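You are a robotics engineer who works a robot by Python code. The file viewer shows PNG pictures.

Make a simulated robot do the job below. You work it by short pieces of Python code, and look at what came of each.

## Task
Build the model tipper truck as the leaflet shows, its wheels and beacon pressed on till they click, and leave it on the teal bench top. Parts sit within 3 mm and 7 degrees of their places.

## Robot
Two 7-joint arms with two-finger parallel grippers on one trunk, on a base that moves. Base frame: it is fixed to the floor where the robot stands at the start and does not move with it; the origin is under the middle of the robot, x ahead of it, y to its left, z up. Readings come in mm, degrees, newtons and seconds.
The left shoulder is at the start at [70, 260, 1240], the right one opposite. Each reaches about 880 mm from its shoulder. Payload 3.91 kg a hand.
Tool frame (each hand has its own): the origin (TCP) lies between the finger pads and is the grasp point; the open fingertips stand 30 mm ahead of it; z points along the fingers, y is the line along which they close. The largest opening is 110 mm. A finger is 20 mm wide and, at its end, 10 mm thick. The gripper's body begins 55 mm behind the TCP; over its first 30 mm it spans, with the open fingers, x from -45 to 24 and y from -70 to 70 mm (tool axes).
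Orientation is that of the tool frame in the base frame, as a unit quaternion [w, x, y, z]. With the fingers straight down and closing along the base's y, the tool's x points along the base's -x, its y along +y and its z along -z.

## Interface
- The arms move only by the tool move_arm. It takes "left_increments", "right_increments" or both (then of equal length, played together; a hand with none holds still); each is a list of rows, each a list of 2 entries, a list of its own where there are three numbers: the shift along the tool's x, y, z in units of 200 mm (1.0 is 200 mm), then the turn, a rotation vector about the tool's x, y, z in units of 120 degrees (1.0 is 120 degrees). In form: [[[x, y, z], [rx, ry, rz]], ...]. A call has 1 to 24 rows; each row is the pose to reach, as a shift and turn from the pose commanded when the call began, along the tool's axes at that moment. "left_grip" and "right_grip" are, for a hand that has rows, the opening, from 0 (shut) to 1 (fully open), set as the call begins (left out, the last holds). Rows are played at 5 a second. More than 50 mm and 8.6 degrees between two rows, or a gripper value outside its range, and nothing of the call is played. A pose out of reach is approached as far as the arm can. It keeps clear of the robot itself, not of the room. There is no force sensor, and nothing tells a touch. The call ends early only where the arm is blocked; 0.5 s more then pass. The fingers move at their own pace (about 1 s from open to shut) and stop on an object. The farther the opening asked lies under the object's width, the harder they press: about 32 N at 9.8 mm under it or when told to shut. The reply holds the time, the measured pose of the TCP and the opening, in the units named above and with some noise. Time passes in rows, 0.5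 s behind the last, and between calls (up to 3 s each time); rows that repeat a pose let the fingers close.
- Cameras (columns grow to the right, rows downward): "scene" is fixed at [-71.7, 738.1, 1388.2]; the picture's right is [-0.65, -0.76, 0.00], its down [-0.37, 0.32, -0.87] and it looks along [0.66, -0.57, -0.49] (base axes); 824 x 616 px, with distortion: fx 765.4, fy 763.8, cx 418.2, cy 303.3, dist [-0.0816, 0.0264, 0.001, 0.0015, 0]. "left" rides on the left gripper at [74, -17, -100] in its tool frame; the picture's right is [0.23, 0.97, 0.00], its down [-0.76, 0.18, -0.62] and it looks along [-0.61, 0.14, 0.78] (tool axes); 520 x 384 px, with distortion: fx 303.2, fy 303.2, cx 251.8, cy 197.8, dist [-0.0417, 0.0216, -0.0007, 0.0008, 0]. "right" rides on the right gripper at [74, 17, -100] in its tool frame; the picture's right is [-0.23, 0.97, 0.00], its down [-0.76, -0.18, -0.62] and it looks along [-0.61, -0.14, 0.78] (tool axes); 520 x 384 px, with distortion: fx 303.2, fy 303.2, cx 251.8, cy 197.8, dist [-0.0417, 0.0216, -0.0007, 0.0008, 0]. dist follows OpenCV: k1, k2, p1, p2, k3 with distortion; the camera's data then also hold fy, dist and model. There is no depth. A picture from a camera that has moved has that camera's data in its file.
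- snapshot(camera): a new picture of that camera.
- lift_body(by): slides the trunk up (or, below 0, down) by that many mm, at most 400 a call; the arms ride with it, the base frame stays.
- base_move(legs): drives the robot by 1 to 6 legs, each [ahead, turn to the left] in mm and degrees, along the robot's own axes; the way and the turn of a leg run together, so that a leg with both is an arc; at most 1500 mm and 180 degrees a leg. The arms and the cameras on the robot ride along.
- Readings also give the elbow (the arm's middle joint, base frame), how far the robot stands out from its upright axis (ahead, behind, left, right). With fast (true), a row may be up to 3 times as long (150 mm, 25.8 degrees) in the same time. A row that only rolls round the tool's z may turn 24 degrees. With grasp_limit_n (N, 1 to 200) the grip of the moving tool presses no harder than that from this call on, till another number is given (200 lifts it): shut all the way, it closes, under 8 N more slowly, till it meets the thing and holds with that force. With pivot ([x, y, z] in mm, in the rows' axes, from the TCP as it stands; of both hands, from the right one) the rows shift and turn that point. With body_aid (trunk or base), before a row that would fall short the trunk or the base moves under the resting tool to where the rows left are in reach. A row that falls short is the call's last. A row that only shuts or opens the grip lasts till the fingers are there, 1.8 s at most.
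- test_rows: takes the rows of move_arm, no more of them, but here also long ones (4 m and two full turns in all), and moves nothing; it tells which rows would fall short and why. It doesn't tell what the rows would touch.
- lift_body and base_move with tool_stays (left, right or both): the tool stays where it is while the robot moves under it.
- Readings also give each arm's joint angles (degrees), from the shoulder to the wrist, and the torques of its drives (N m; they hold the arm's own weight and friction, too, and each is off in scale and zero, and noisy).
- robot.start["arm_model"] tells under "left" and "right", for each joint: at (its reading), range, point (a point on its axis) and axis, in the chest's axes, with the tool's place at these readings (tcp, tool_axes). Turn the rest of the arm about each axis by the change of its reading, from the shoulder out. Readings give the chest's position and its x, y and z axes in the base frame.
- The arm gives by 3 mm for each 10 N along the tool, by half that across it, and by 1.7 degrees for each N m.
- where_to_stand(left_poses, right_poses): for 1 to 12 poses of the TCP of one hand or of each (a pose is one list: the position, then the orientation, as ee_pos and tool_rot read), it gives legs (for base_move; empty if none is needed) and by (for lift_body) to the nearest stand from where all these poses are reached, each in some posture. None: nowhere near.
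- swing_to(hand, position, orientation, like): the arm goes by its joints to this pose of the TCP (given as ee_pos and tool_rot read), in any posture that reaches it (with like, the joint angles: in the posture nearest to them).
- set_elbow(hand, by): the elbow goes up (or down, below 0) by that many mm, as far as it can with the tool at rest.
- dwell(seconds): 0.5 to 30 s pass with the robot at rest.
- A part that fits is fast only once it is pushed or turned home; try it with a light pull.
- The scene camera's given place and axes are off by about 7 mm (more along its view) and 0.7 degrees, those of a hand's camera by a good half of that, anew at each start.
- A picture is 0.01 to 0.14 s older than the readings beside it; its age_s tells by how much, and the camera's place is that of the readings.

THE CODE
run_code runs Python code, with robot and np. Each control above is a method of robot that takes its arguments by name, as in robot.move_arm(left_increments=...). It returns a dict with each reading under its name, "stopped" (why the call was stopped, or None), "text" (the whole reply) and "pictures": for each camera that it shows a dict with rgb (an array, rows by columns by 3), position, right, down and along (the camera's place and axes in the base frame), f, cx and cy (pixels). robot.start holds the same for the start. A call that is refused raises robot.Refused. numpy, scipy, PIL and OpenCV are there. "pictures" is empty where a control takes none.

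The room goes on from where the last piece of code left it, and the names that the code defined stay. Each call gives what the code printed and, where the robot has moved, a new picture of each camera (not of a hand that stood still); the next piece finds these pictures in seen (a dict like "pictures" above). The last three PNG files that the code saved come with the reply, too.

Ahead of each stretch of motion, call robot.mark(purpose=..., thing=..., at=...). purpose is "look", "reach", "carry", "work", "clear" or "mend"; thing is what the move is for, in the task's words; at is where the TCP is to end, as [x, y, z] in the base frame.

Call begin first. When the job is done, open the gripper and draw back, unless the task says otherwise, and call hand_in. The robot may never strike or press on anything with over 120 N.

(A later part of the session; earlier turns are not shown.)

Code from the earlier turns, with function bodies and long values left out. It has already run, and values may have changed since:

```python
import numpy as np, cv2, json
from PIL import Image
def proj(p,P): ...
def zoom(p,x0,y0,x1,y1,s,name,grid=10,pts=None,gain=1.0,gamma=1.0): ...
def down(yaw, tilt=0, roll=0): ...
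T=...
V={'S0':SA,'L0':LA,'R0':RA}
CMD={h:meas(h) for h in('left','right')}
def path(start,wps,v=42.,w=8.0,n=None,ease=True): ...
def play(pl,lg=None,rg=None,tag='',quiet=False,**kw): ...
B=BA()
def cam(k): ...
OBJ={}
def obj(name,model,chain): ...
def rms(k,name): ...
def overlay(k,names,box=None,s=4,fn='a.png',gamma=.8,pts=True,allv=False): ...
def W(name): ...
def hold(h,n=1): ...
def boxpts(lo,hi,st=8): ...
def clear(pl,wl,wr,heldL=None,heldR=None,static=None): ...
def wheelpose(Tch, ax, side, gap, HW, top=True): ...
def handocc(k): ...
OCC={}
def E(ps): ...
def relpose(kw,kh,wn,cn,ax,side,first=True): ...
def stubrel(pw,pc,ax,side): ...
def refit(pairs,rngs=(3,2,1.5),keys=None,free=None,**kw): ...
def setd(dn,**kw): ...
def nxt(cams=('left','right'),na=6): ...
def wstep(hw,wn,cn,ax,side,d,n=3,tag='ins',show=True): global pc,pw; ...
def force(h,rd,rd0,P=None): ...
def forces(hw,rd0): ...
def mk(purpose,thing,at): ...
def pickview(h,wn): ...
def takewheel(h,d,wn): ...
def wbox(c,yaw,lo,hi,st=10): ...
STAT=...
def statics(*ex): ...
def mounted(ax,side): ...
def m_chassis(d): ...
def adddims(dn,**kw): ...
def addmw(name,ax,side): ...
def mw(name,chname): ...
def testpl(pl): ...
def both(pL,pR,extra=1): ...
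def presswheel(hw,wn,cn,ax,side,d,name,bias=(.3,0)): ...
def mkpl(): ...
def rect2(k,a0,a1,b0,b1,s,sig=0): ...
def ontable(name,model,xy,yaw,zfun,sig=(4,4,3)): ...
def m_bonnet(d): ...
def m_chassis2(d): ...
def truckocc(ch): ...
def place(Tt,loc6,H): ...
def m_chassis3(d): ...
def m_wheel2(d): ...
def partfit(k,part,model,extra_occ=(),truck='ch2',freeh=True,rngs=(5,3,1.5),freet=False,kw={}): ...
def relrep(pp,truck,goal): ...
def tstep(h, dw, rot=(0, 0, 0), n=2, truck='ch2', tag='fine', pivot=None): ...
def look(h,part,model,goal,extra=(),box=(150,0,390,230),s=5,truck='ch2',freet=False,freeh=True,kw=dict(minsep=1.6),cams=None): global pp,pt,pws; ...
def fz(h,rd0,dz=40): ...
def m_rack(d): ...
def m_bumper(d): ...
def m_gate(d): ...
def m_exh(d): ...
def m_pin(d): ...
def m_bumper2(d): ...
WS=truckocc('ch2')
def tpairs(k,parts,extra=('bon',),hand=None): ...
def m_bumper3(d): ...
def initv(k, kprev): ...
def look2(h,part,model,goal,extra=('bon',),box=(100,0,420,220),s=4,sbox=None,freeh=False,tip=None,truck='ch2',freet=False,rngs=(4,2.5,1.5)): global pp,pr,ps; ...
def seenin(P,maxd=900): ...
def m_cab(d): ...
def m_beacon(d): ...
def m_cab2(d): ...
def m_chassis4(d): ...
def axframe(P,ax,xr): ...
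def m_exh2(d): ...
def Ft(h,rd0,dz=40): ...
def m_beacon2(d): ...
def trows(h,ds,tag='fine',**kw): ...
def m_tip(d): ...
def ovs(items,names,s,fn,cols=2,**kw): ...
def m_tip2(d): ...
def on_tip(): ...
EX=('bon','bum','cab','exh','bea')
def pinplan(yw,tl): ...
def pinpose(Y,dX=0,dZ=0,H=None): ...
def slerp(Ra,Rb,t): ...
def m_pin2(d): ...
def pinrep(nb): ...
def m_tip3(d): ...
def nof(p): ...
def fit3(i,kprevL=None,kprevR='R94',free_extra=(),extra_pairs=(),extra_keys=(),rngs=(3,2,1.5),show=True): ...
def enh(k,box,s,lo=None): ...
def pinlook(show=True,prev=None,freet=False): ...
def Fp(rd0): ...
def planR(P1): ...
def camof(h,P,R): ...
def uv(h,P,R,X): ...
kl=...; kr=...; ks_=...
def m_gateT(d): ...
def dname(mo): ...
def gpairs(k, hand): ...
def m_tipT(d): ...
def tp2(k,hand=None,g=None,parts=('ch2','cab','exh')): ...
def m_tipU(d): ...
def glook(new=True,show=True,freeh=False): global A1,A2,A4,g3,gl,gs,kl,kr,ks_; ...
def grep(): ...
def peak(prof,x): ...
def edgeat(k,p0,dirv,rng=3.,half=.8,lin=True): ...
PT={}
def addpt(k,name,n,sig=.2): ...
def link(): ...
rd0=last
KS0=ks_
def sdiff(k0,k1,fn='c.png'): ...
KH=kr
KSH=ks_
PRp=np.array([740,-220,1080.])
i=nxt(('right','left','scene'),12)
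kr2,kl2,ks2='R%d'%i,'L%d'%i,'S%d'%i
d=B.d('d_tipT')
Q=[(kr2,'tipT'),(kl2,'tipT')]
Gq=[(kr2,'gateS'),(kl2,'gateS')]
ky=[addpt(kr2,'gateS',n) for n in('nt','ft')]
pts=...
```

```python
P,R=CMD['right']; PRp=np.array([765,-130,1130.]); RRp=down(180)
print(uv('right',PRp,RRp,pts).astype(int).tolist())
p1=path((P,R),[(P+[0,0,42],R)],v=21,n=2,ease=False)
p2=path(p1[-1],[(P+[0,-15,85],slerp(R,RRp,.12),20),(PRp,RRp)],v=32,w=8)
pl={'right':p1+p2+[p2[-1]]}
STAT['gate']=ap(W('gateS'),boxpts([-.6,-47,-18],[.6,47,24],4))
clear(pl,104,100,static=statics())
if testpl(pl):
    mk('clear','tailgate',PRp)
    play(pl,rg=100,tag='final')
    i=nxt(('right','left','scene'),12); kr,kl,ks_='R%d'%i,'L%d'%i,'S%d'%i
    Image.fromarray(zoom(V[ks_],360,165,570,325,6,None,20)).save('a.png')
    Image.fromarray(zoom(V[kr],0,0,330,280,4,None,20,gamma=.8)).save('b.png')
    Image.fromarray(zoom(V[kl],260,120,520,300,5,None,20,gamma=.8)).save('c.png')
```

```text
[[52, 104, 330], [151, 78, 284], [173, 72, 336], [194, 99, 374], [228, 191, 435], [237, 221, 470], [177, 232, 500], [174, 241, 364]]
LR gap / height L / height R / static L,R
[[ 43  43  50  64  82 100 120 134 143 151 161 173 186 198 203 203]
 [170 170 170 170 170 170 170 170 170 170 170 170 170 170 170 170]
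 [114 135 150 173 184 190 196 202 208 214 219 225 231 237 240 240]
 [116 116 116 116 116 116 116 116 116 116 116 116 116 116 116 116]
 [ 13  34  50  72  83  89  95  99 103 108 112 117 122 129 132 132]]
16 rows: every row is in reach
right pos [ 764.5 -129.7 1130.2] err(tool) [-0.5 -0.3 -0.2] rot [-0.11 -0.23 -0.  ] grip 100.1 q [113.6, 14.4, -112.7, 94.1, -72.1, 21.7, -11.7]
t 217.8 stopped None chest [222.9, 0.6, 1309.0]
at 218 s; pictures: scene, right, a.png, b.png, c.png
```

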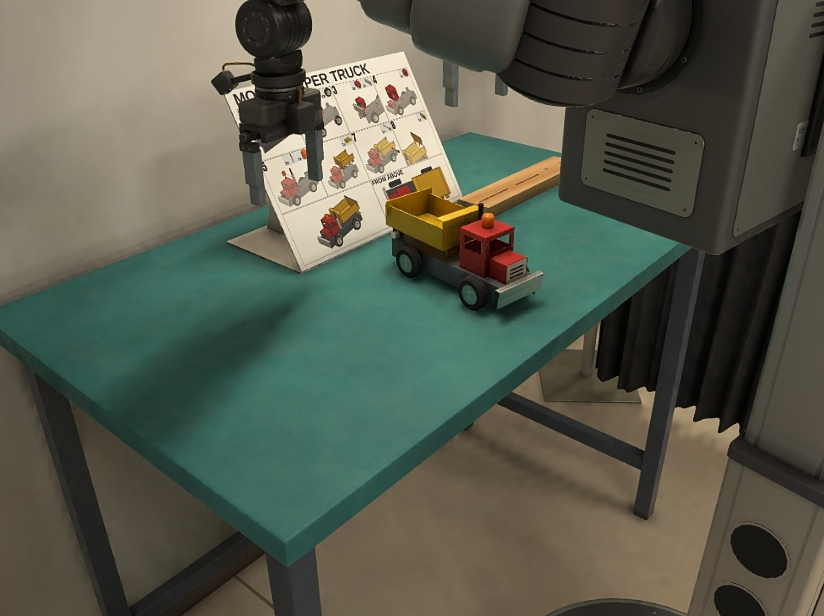

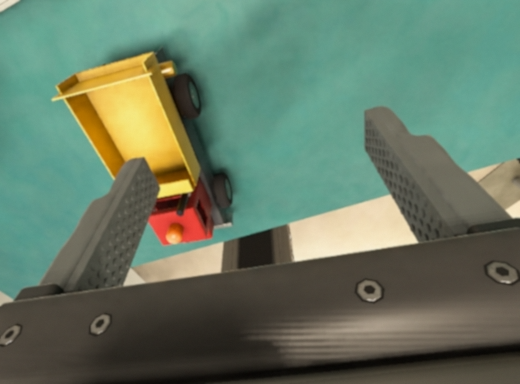

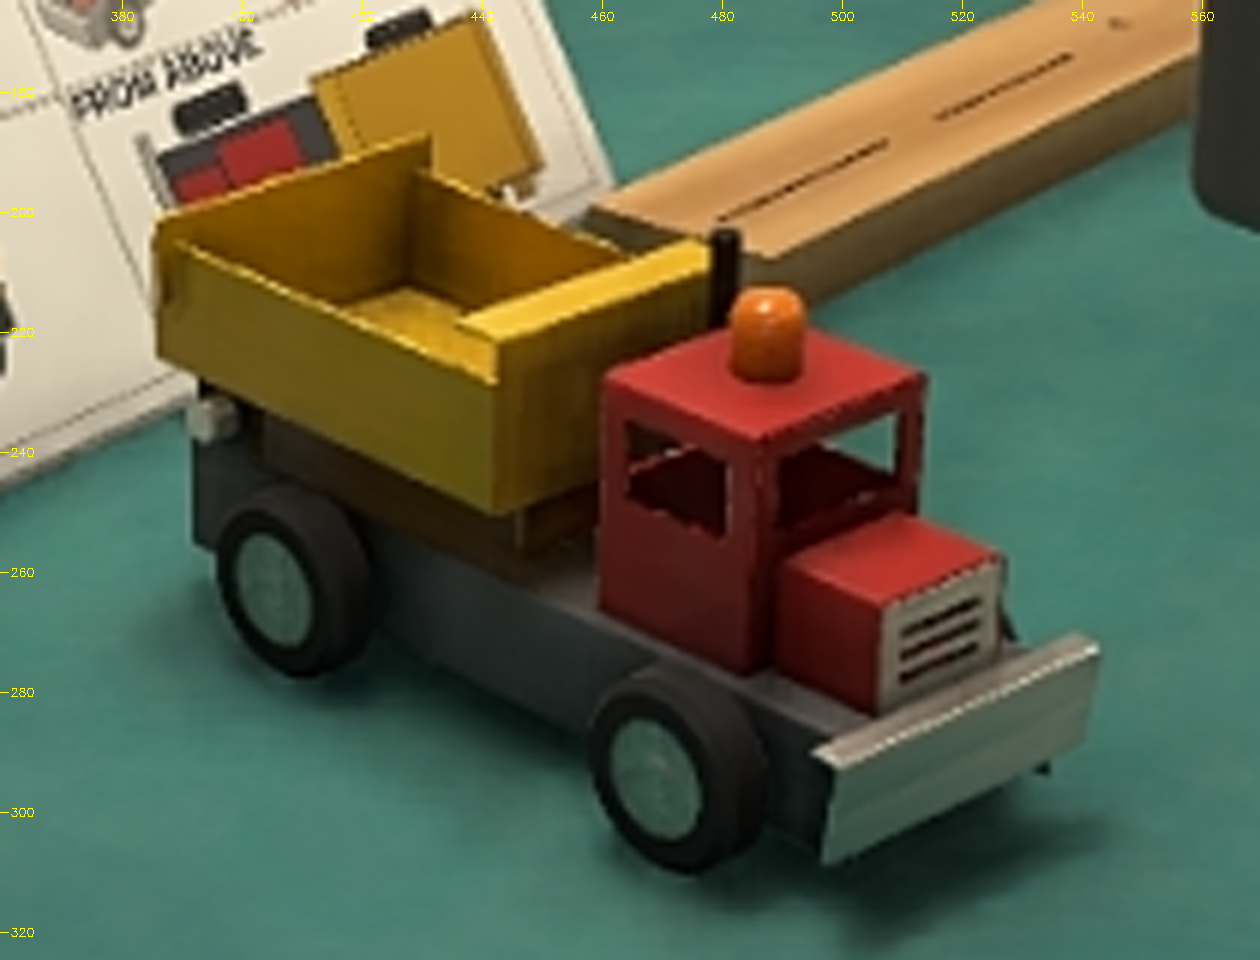

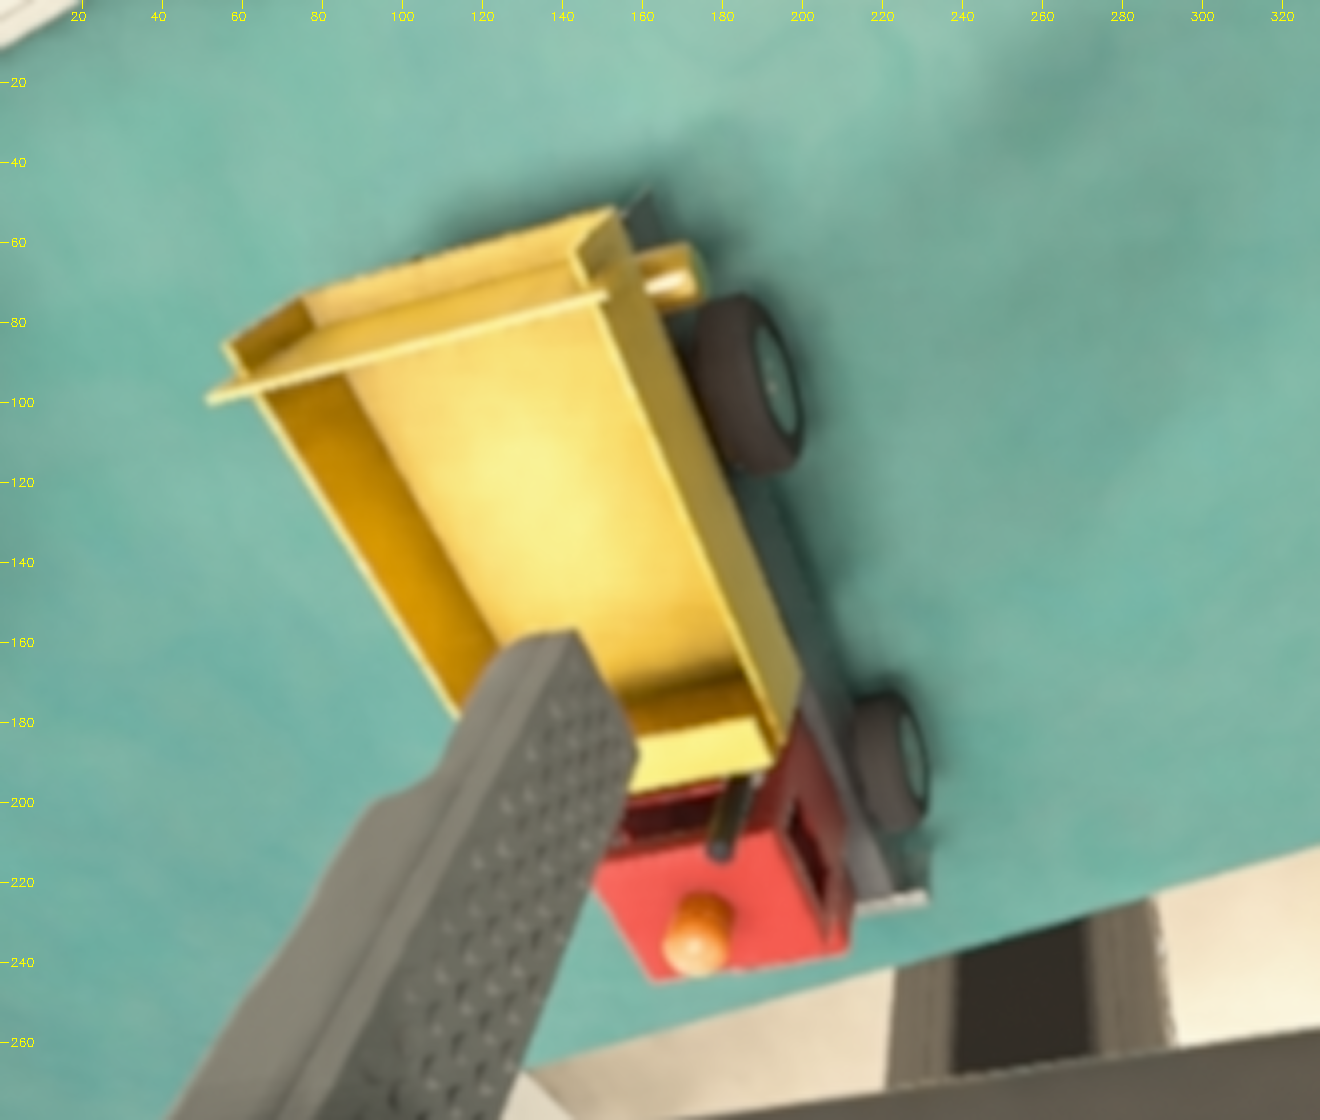

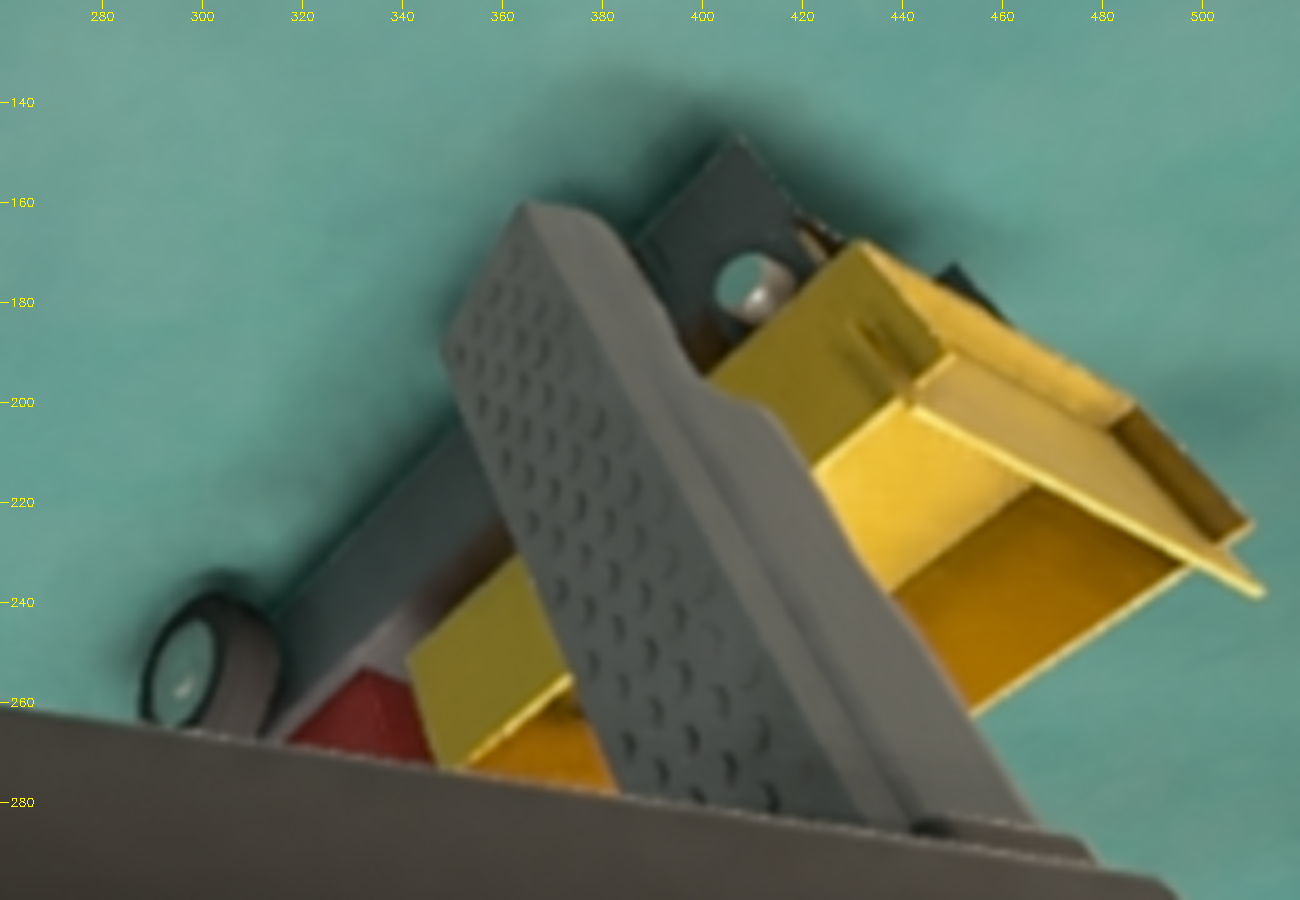

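```python
ALL=['ch2']+WS+list(EX)+['tipT','gateS','pinS']
def allp(k,hand=None):
    out=[]
    for n in ALL: OCC[(k,n)]=[q for q in ALL if q!=n]; out.append((k,n))
    return out
PR,PL,PS=allp(kr),allp(kl),allp(ks_); initv(kl,kl2)
for k in(kr,kl): B.sg['v_'+k][:]=[2,2,2,.15,.15,.15]
refit(PR,(4,2.5,1.5),keys=E(PR),free=['v_'+kr],minsep=1.3,step=1.3)
refit(PL,(2.5,1.5),keys=E(PL),free=['v_'+kl],minsep=1.3,step=1.3)
al=PR+PL+PS
fr=['v_'+kr,'v_'+kl,'tipF','gateF','pinS']+[OBJ[n][1][-1] for n in WS+list(EX)]
before={n:to6(inv(W('ch2'))@W(n)) for n in ALL}
for n in WS+list(EX):
    f=OBJ[n][1][-1]; print(n,OBJ[n],B.sg[f],B.x[f])
refit(al,(1.5,),keys=E(al),free=['v_'+kr,'v_'+kl],minsep=1.3,step=1.3)
for P_ in(PR,PL,PS): print(P_[0][0],[(p[1][:4],rms(*p)) for p in P_ if rms(*p)])
for n in ALL: print(n,before[n])
overlay(ks_,ALL,(370,175,560,320),7,'a.png',pts=False)
overlay(kr,ALL,(30,30,260,260),5,'b.png',pts=False)
Image.fromarray(zoom(V[ks_],220,45,470,275,5,None,50)).save('c.png')
```

```text
FR/ch2 ('wheel', ['ch2', 'mw_FR']) [0.3 0.3 0.6 0.5 0.5 0. ] [-0.2  -0.37  0.52  0.1  -0.49  0.  ]
RR/ch2 ('wheel', ['ch2', 'mw_RR']) [0.3 0.3 0.6 0.5 0.5 0. ] [ 0.05 -0.25  0.49 -0.03  0.04  0.  ]
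RL/ch2 ('wheel', ['ch2', 'mw_RL']) [0.3 0.3 0.6 0.5 0.5 0. ] [0. 0. 0. 0. 0. 0.]
FL/ch2 ('wheel', ['ch2', 'mw_FL']) [0.3 0.3 0.6 0.5 0.5 0. ] [-0.03 -0.01  0.33 -0.09  0.03  0.  ]
bon ('bonnet', ['ch2', 'o_bon']) [1. 1. 2. 1. 1. 1.] [ 0.83 -0.03 -1.18 -0.29 -1.33  0.23]
bum ('bumper', ['ch2', 'o_bump']) [1.  0.7 1.5 1.  5.  1. ] [-0.45 -0.42 -0.43 -0.09  5.9  -0.28]
cab ('cab', ['ch2', 'o_cab']) [0.6 0.5 0.2 0.2 0.2 0.5] [ 0.92 -0.49  0.1  -0.05 -0.12  0.25]
exh ('exh', ['ch2', 'o_exh']) [0.4 0.4 0.5 2.  2.  0. ] [0.25 0.29 0.02 0.04 0.99 0.  ]
bea ('beacon', ['ch2', 'o_cab', 'o_bea']) [0.15 0.15 2.   0.3  0.3  0.  ] [-0.17 -0.05  0.32  0.09  0.02  0.  ]
R129 [('ch2', (90, 0.35)), ('RL/c', (87, 0.45)), ('FL/c', (71, 0.4)), ('bon', (12, 0.52)), ('bum', (26, 0.35)), ('cab', (166, 0.63)), ('exh', (29, 0.79)), ('bea', (22, 0.86)), ('tipT', (538, 0.43)), ('gate', (166, 0.53)), ('pinS', (22, 0.54))]
L129 [('ch2', (130, 0.73)), ('FR/c', (66, 0.33)), ('cab', (1, 2.01)), ('tipT', (210, 0.56)), ('gate', (141, 0.44))]
S129 [('ch2', (123, 0.21)), ('FR/c', (112, 0.28)), ('RR/c', (103, 0.27)), ('bon', (57, 0.69)), ('bum', (99, 0.39)), ('cab', (217, 0.46)), ('exh', (21, 0.36)), ('bea', (19, 0.83)), ('tipT', (90, 0.19))]
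ch2 [0. 0. 0. 0. 0. 0.]
FR/ch2 [-47.87 -38.09 -21.02  90.1   -0.39  -0.39]
RR/ch2 [-186.04  -38.05  -20.87   89.97    0.03    0.03]
RL/ch2 [-185.96   37.62  -20.8   -90.     -0.      0.  ]
FL/ch2 [-47.88  37.95 -20.79 -90.09   0.02  -0.02]
bon [-23.18  -0.19  -1.7    0.1   -1.2   -0.08]
bum [-4.55 -0.42 -0.43 -0.09  5.9  -0.28]
cab [-65.94  -0.49   0.1   -0.05  -0.12   0.25]
exh [-102.85   22.19    0.02    0.04    0.99    0.  ]
bea [-66.24  -0.49  63.04   0.05  -0.1    0.26]
tipT [-125.69   -0.72    0.11   -0.08   -0.1    -0.14]
gateS [-237.98   -0.41   40.75   -0.7     0.23   -0.  ]
pinS [-225.79   35.79    9.73    0.01  127.27  127.27]
at 218 s; pictures: a.png, b.png, c.png
```

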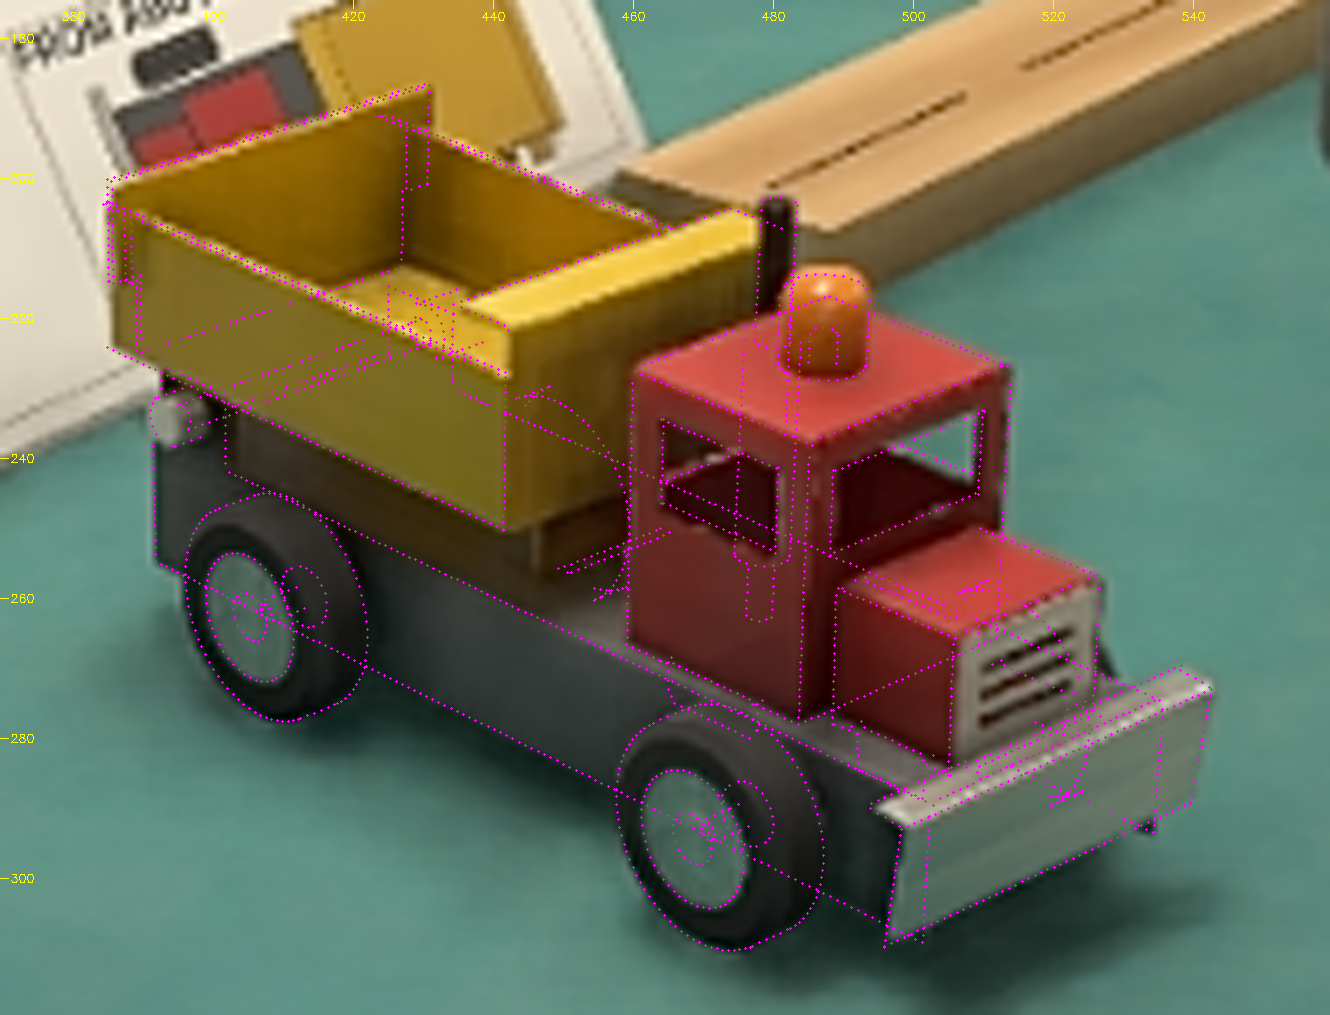

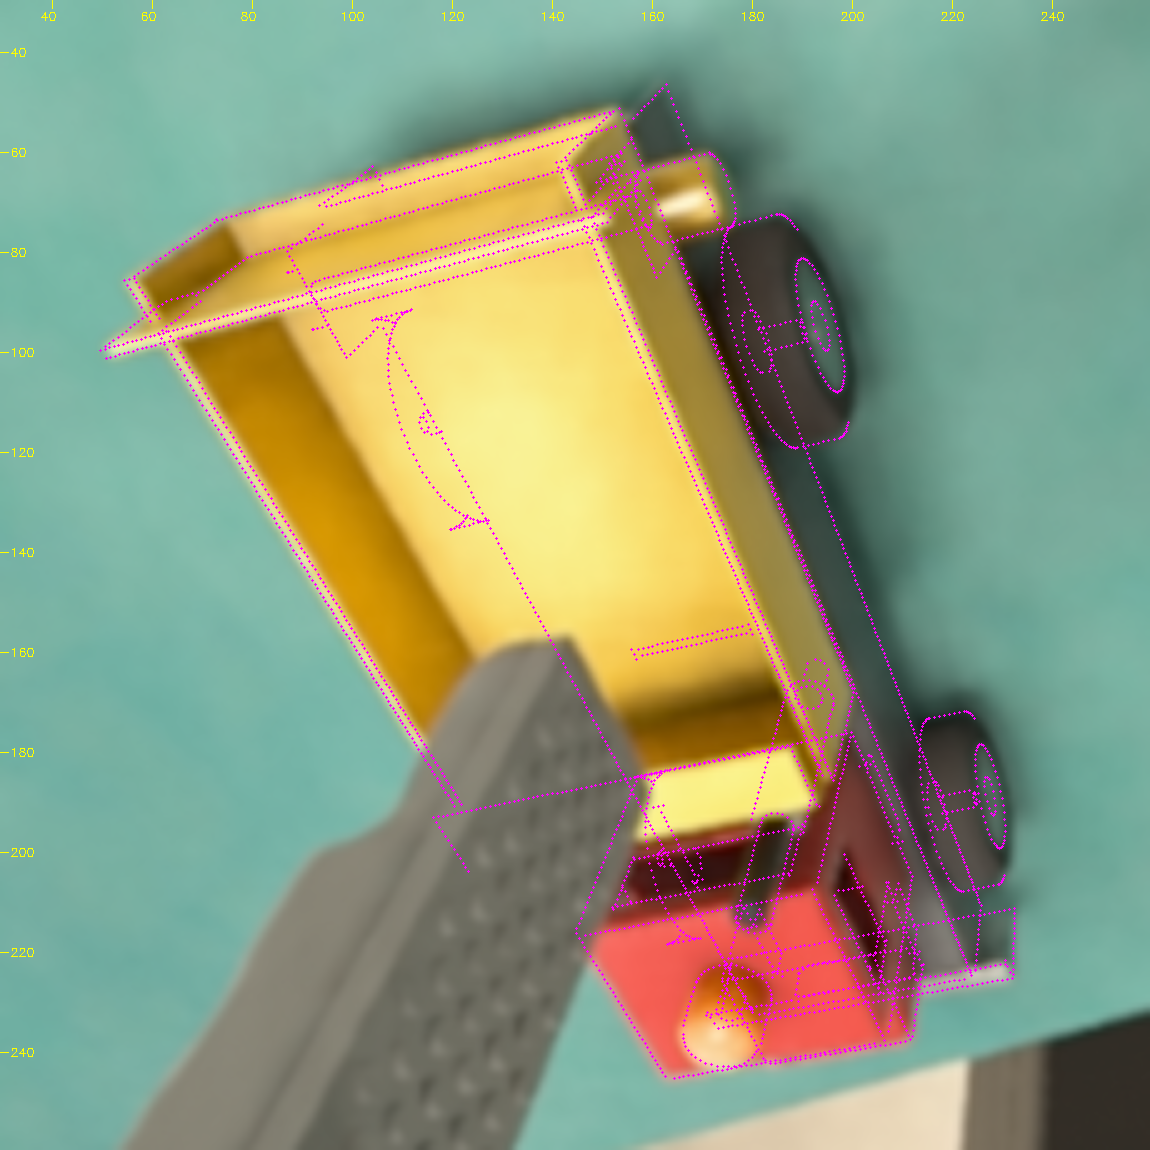

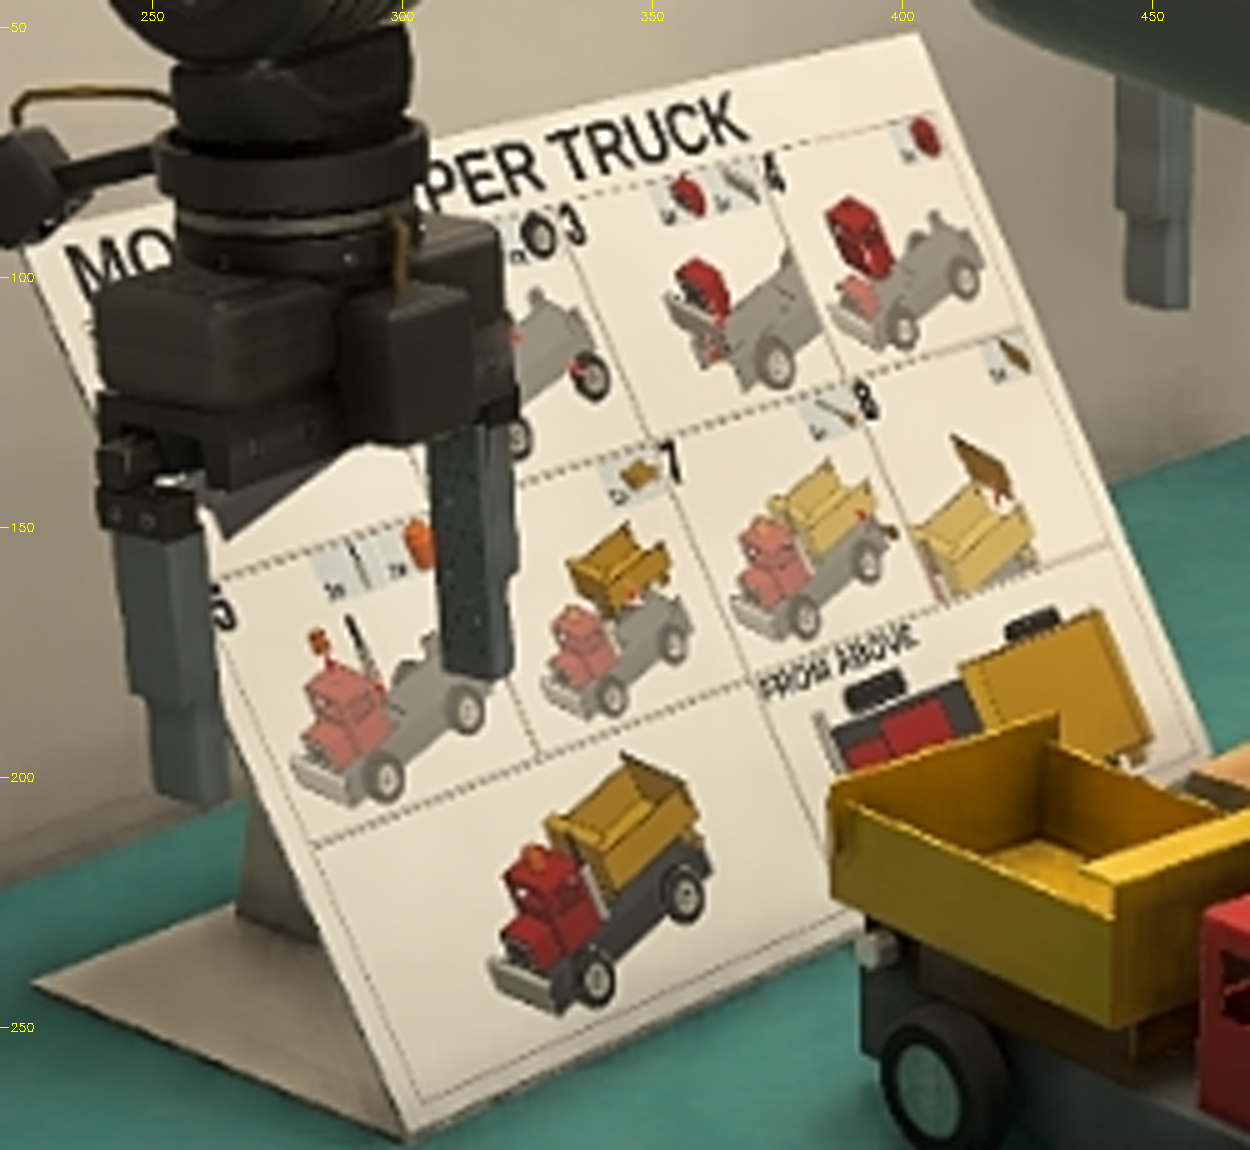

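```python
sv={f:B.x[f].copy() for f in('o_bump','o_bea')}
pb=[(ks_,'bum'),(kr,'bum')]
refit(pb,(1.5,1.2),keys=E(pb),free=['o_bump'],minsep=1.0,step=1.); print('bumper',B.x['o_bump'],B.sd('o_bump'))
pb=[(ks_,'bea'),(kr,'bea')]
refit(pb,(1.5,1.2),keys=E(pb),free=['o_bea'],minsep=1.0,step=1.); print('beacon',B.x['o_bea'],B.sd('o_bea'),[rms(*p) for p in pb]); print({k:round(float(v),1) for k,v in B.d('d_beacon').items()})
for f in sv: B.x[f]=sv[f]
ks_old=[k for k in V if k[0]=='S' and k[1:].isdigit() and 90<=int(k[1:])<=108]; print(ks_old)
k0=ks_old[0]
Image.fromarray(np.vstack([np.hstack([enh(k,(470,205,510,240),16) for k in(k0,ks_)]),np.hstack([enh(k,(485,262,549,316),10) for k in(k0,ks_)])])).save('a.png')
Image.fromarray(np.hstack([enh(kr,(155,205,200,250),14),overlay(kr,['bea','cab'],(155,205,200,250),14,None,pts=False)])).save('b.png')
```

```text
bumper [ 0.17 -0.04 -0.16 -0.27  7.18 -0.29] [0.26 0.22 0.2  0.33 0.85 0.2 ]
beacon [-0.09 -0.04  1.1   0.04 -0.05  0.  ] [0.13 0.12 0.3  0.3  0.3  0.  ] [(25, 0.58), (42, 0.47)]
{'r': 9.0, 'h': 17.5, 'rt': 3.3}
['S94', 'S96', 'S97', 'S98', 'S99', 'S100', 'S101', 'S102', 'S103', 'S104', 'S105', 'S106', 'S107', 'S108']
at 218 s; pictures: a.png, b.png
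```

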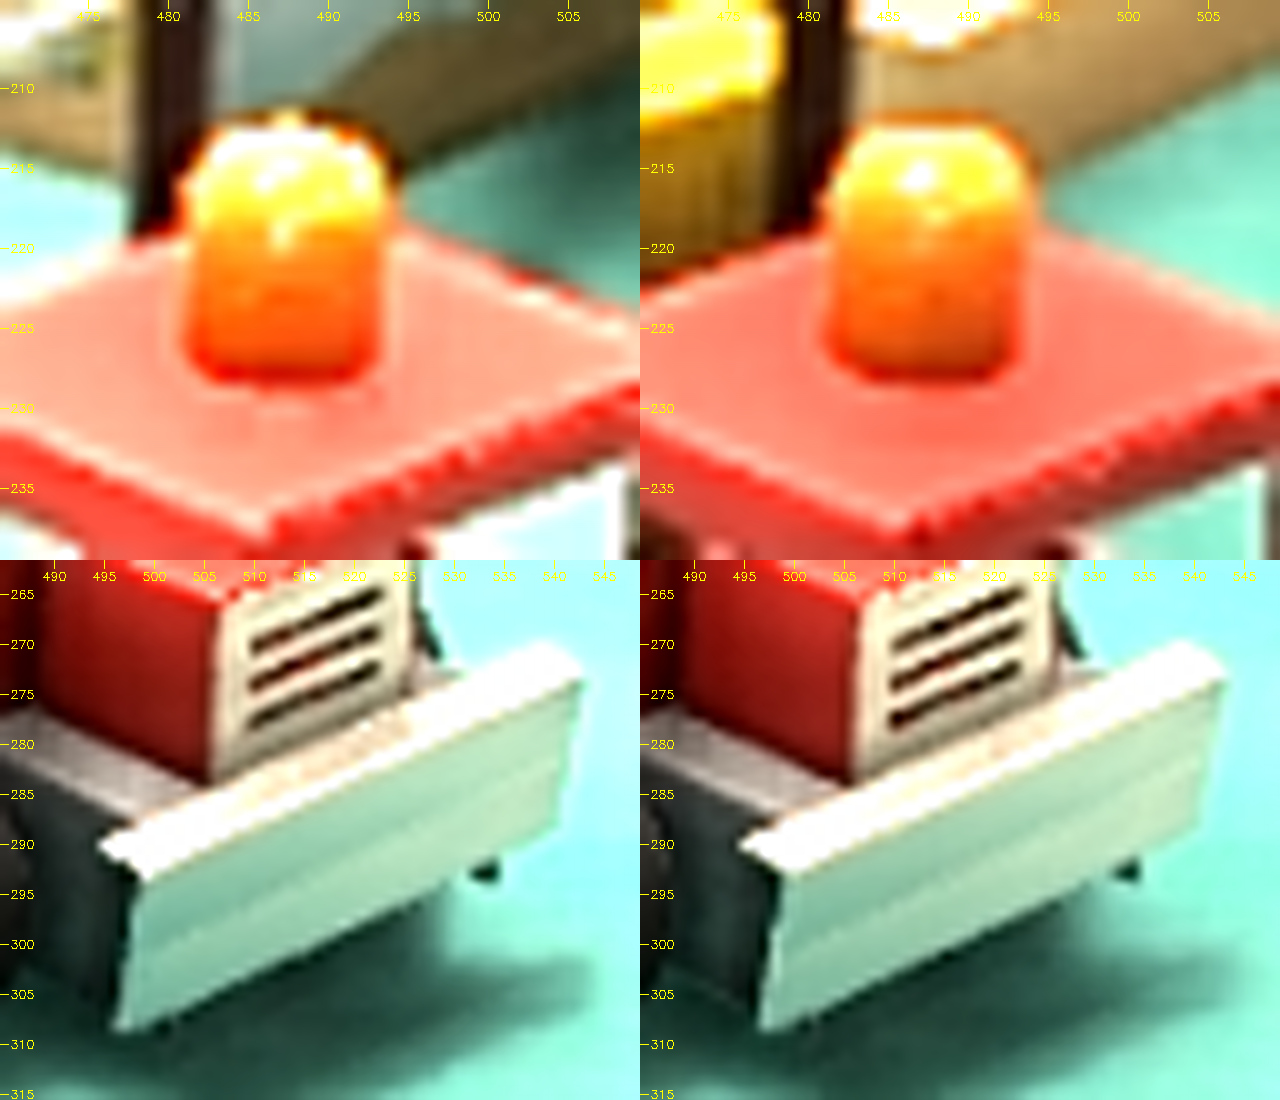

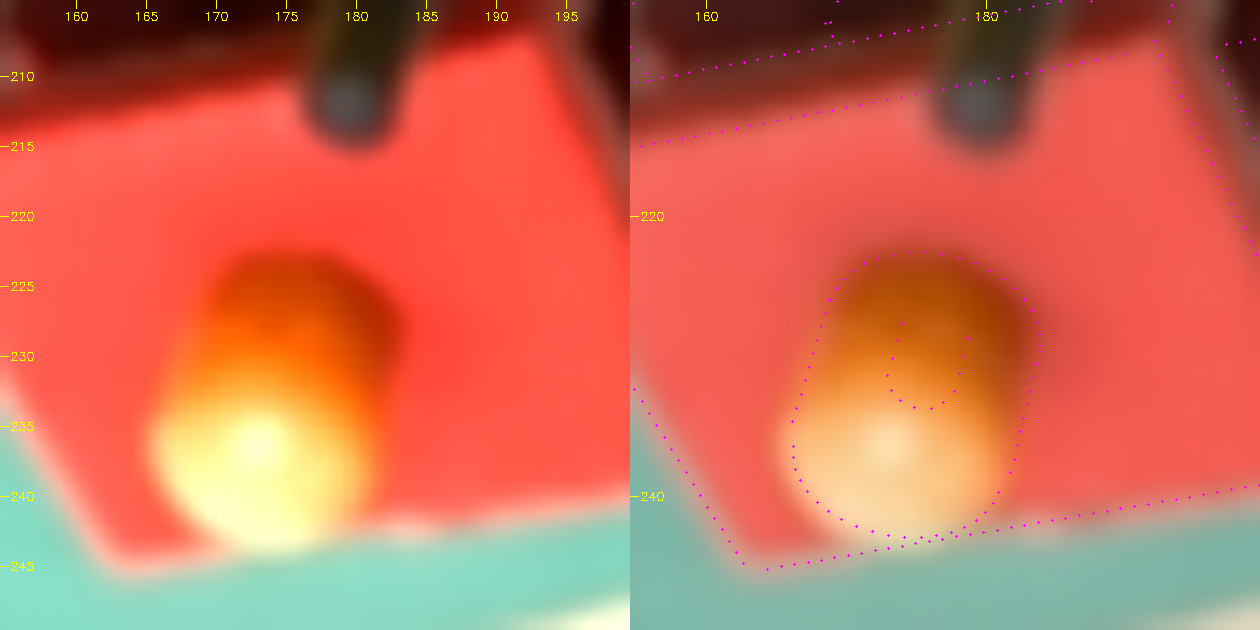

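```python
print({k:round(float(v),2) for k,v in B.d('d_bumper').items()})
ks=[k for k in B.obs if isinstance(k,tuple) and k[0]=='e' and k[2]=='bum' and len(B.obs[k][1]())>15]
print([(k[1],rms(k[1],'bum')) for k in ks])
```

```text
{'l': 46.14, 'xb': -0.6, 'xf': 8.47, 't': 1.2, 'hp': 28.5, 'tl': 18.17, 'td': 10.63, 'rb': 1.99, 'xt': -0.6, 'tp': 2.82, 'e': -0.99}
[('R63', (83, 1.0)), ('S63', (87, 0.4)), ('S66', (86, 0.54)), ('S67', (86, 0.57)), ('S68', (86, 0.53)), ('S69', (86, 0.58)), ('S70', (86, 0.52)), ('R71', (44, 0.43)), ('S71', (86, 0.45)), ('S75', (86, 0.42)), ('S76', (86, 0.41)), ('S77', (86, 0.4)), ('R78', (17, 0.26)), ('S78', (86, 0.39)), ('S81', (86, 0.42)), ('R82', (17, 0.44)), ('S82', (86, 0.41)), ('R83', (18, 0.41)), ('S83', (86, 0.42)), ('R84', (16, 0.42)), ('S84', (86, 0.42)), ('R85', (18, 0.47)), ('S85', (86, 0.42)), ('R86', (22, 0.66)), ('S86', (106, 0.41)), ('R87', (21, 0.59)), ('S87', (106, 0.44)), ('R88', (23, 0.47)), ('S88', (106, 0.43)), ('S89', (106, 0.41)), ('S94', (106, 0.36)), ('S98', (98, 0.36)), ('S99', (99, 0.36)), ('S100', (99, 0.36)), ('S101', (99, 0.36)), ('S102', (99, 0.37)), ('S103', (99, 0.39)), ('S104', (99, 0.37)), ('R129', (34, 0.35)), ('S129', (132, 0.4))]
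at 218 s; pictures: none, as the robot has not moved
```

```python
Wb=W('bum'); cs=ap(Wb,[[8,46,0],[8,46,-27],[8,-46,0],[8,-46,-27]])
out=[]
for k in V:
    if k[0] in 'LR' and k[1:].isdigit() and int(k[1:])>=60 and 'chain' in V[k]:
        c=cam(k); q=(cs-c['position'])@c['along']
        if (q<20).any(): continue
        u=proj(c,cs); ok=(u[:,0]>2)&(u[:,0]<518)&(u[:,1]>2)&(u[:,1]<265)&(np.abs((cs-c['position'])@c['right']/q)<1.0)
        if ok[:2].all() or ok[2:].all():
            cp=ap(inv(W('ch2')),[c['position']])[0]; out.append(k); print(k,cp.round(0),ok.astype(int),u.round(0).astype(int).tolist())
```

```text
R60 [-64.  16. 126.] [1 1 1 1] [[354, 144], [340, 117], [165, 179], [176, 150]]
R61 [-64.  17. 124.] [1 1 1 1] [[354, 146], [340, 119], [162, 182], [173, 152]]
R62 [-64.  17. 117.] [1 1 1 1] [[359, 153], [345, 124], [160, 190], [171, 158]]
R63 [-62.  18. 175.] [1 1 1 1] [[330, 106], [322, 89], [182, 137], [189, 117]]
R66 [-138.   18.  161.] [1 1 1 1] [[341, 199], [333, 173], [213, 220], [216, 194]]
R67 [-136.   16.  154.] [1 1 1 1] [[344, 202], [336, 175], [212, 223], [215, 197]]
R68 [-136.   18.  151.] [1 1 1 1] [[343, 205], [335, 178], [210, 227], [213, 200]]
R69 [-135.   17.  148.] [1 1 1 1] [[345, 207], [336, 179], [210, 228], [213, 201]]
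R70 [-136.   17.  144.] [1 1 1 1] [[346, 212], [337, 184], [209, 234], [212, 206]]
R71 [-136.   17.  210.] [1 1 1 1] [[328, 158], [322, 139], [219, 178], [221, 159]]
R74 [-182.   37.  190.] [1 1 1 1] [[312, 218], [307, 196], [210, 235], [212, 213]]
R75 [-179.   40.  176.] [1 1 1 1] [[311, 228], [306, 205], [204, 245], [207, 221]]
R76 [-179.   39.  169.] [1 1 1 1] [[312, 234], [307, 210], [204, 251], [206, 227]]
R77 [-179.   40.  159.] [1 1 1 1] [[314, 244], [309, 218], [202, 260], [205, 234]]
R78 [-178.   40.  217.] [1 1 1 1] [[303, 196], [299, 177], [208, 212], [210, 193]]
R81 [-138.   18.  202.] [1 1 1 1] [[327, 166], [320, 146], [216, 186], [218, 166]]
R82 [-136.   15.  198.] [1 1 1 1] [[331, 166], [325, 146], [218, 187], [220, 166]]
R83 [-136.   15.  198.] [1 1 1 1] [[332, 167], [325, 147], [219, 188], [220, 167]]
R84 [-137.   16.  198.] [1 1 1 1] [[331, 168], [324, 148], [218, 189], [220, 168]]
R85 [-137.   16.  195.] [1 1 1 1] [[332, 170], [325, 150], [218, 191], [220, 170]]
R86 [-137.   17.  191.] [1 1 1 1] [[332, 174], [325, 153], [216, 194], [218, 173]]
R87 [-137.   17.  188.] [1 1 1 1] [[332, 175], [326, 154], [216, 196], [218, 174]]
R88 [-137.   16.  191.] [1 1 1 1] [[332, 173], [325, 152], [216, 193], [218, 172]]
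R89 [-136.   15.  224.] [1 1 1 1] [[325, 151], [319, 134], [220, 172], [222, 154]]
R94 [-244.  239.  113.] [0 0 1 1] [[-34, 122], [-1, 144], [11, 56], [35, 79]]
R98 [-244.  239.  112.] [0 0 1 1] [[-35, 121], [-1, 144], [11, 56], [36, 79]]
R99 [-244.  240.  111.] [0 0 1 1] [[-34, 121], [0, 143], [11, 55], [36, 78]]
R100 [-244.  240.  112.] [0 0 1 1] [[-34, 121], [0, 143], [11, 55], [36, 78]]
R101 [-244.  240.  111.] [0 0 1 1] [[-34, 121], [0, 143], [11, 55], [36, 78]]
R102 [-244.  240.  112.] [0 0 1 1] [[-34, 121], [-1, 143], [11, 55], [36, 78]]
R103 [-243.  240.  112.] [0 0 1 1] [[-34, 121], [0, 143], [11, 55], [36, 78]]
R104 [-243.  240.  112.] [0 0 1 1] [[-33, 121], [0, 144], [11, 55], [36, 78]]
R120 [-256.  -71.  213.] [1 1 0 0] [[11, 196], [30, 179], [-79, 102], [-47, 88]]
R121 [-254.  -71.  206.] [1 1 0 0] [[6, 202], [26, 183], [-88, 105], [-54, 91]]
R122 [-254.  -71.  201.] [1 1 0 0] [[4, 205], [24, 187], [-92, 108], [-57, 94]]
R129 [-292.  144.  319.] [1 1 1 1] [[232, 225], [232, 211], [173, 235], [176, 221]]
at 218 s; pictures: none, as the robot has not moved
```

```python
def cr(k,box,s): return zoom(V[k],*box,s,None,20,gamma=.7)
Image.fromarray(np.vstack([cr('R62',(140,90,390,210),5),cr('R63',(140,60,390,180),5)])).save('a.png')
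Image.fromarray(np.hstack([cr('R104',(0,40,90,160),8),overlay('R104',['bum','ch2','bon'],(0,40,90,160),8,None,gamma=.7,pts=False)])).save('b.png')
Image.fromarray(np.hstack([overlay('R63',['bum','ch2'],(300,70,345,120),15,None,gamma=.7,pts=False),overlay('R63',['bum','ch2'],(170,100,215,150),15,None,gamma=.7,pts=False)])).save('c.png')
print([k for k in V if k[0]=='R' and k[1:].isdigit() and 56<=int(k[1:])<=65], {k:V[k]['rd']['right_grip_width'] for k in('R60','R61','R62','R63')})
print({k:round(float(v),2) for k,v in zip(B.names['d_bumper'],B.sg['d_bumper'])})
```

```text
['R56', 'R57', 'R58', 'R59', 'R60', 'R61', 'R62', 'R63', 'R64', 'R65'] {'R60': 91.0, 'R61': 91.0, 'R62': 91.0, 'R63': 104.1}
{'l': 0.7, 'xb': 0.0, 'xf': 0.5, 't': 0.0, 'hp': 2.0, 'tl': 1.0, 'td': 2.0, 'rb': 0.3, 'xt': 0.0, 'tp': 1.0, 'e': 0.3}
at 218 s; pictures: a.png, b.png, c.png
```

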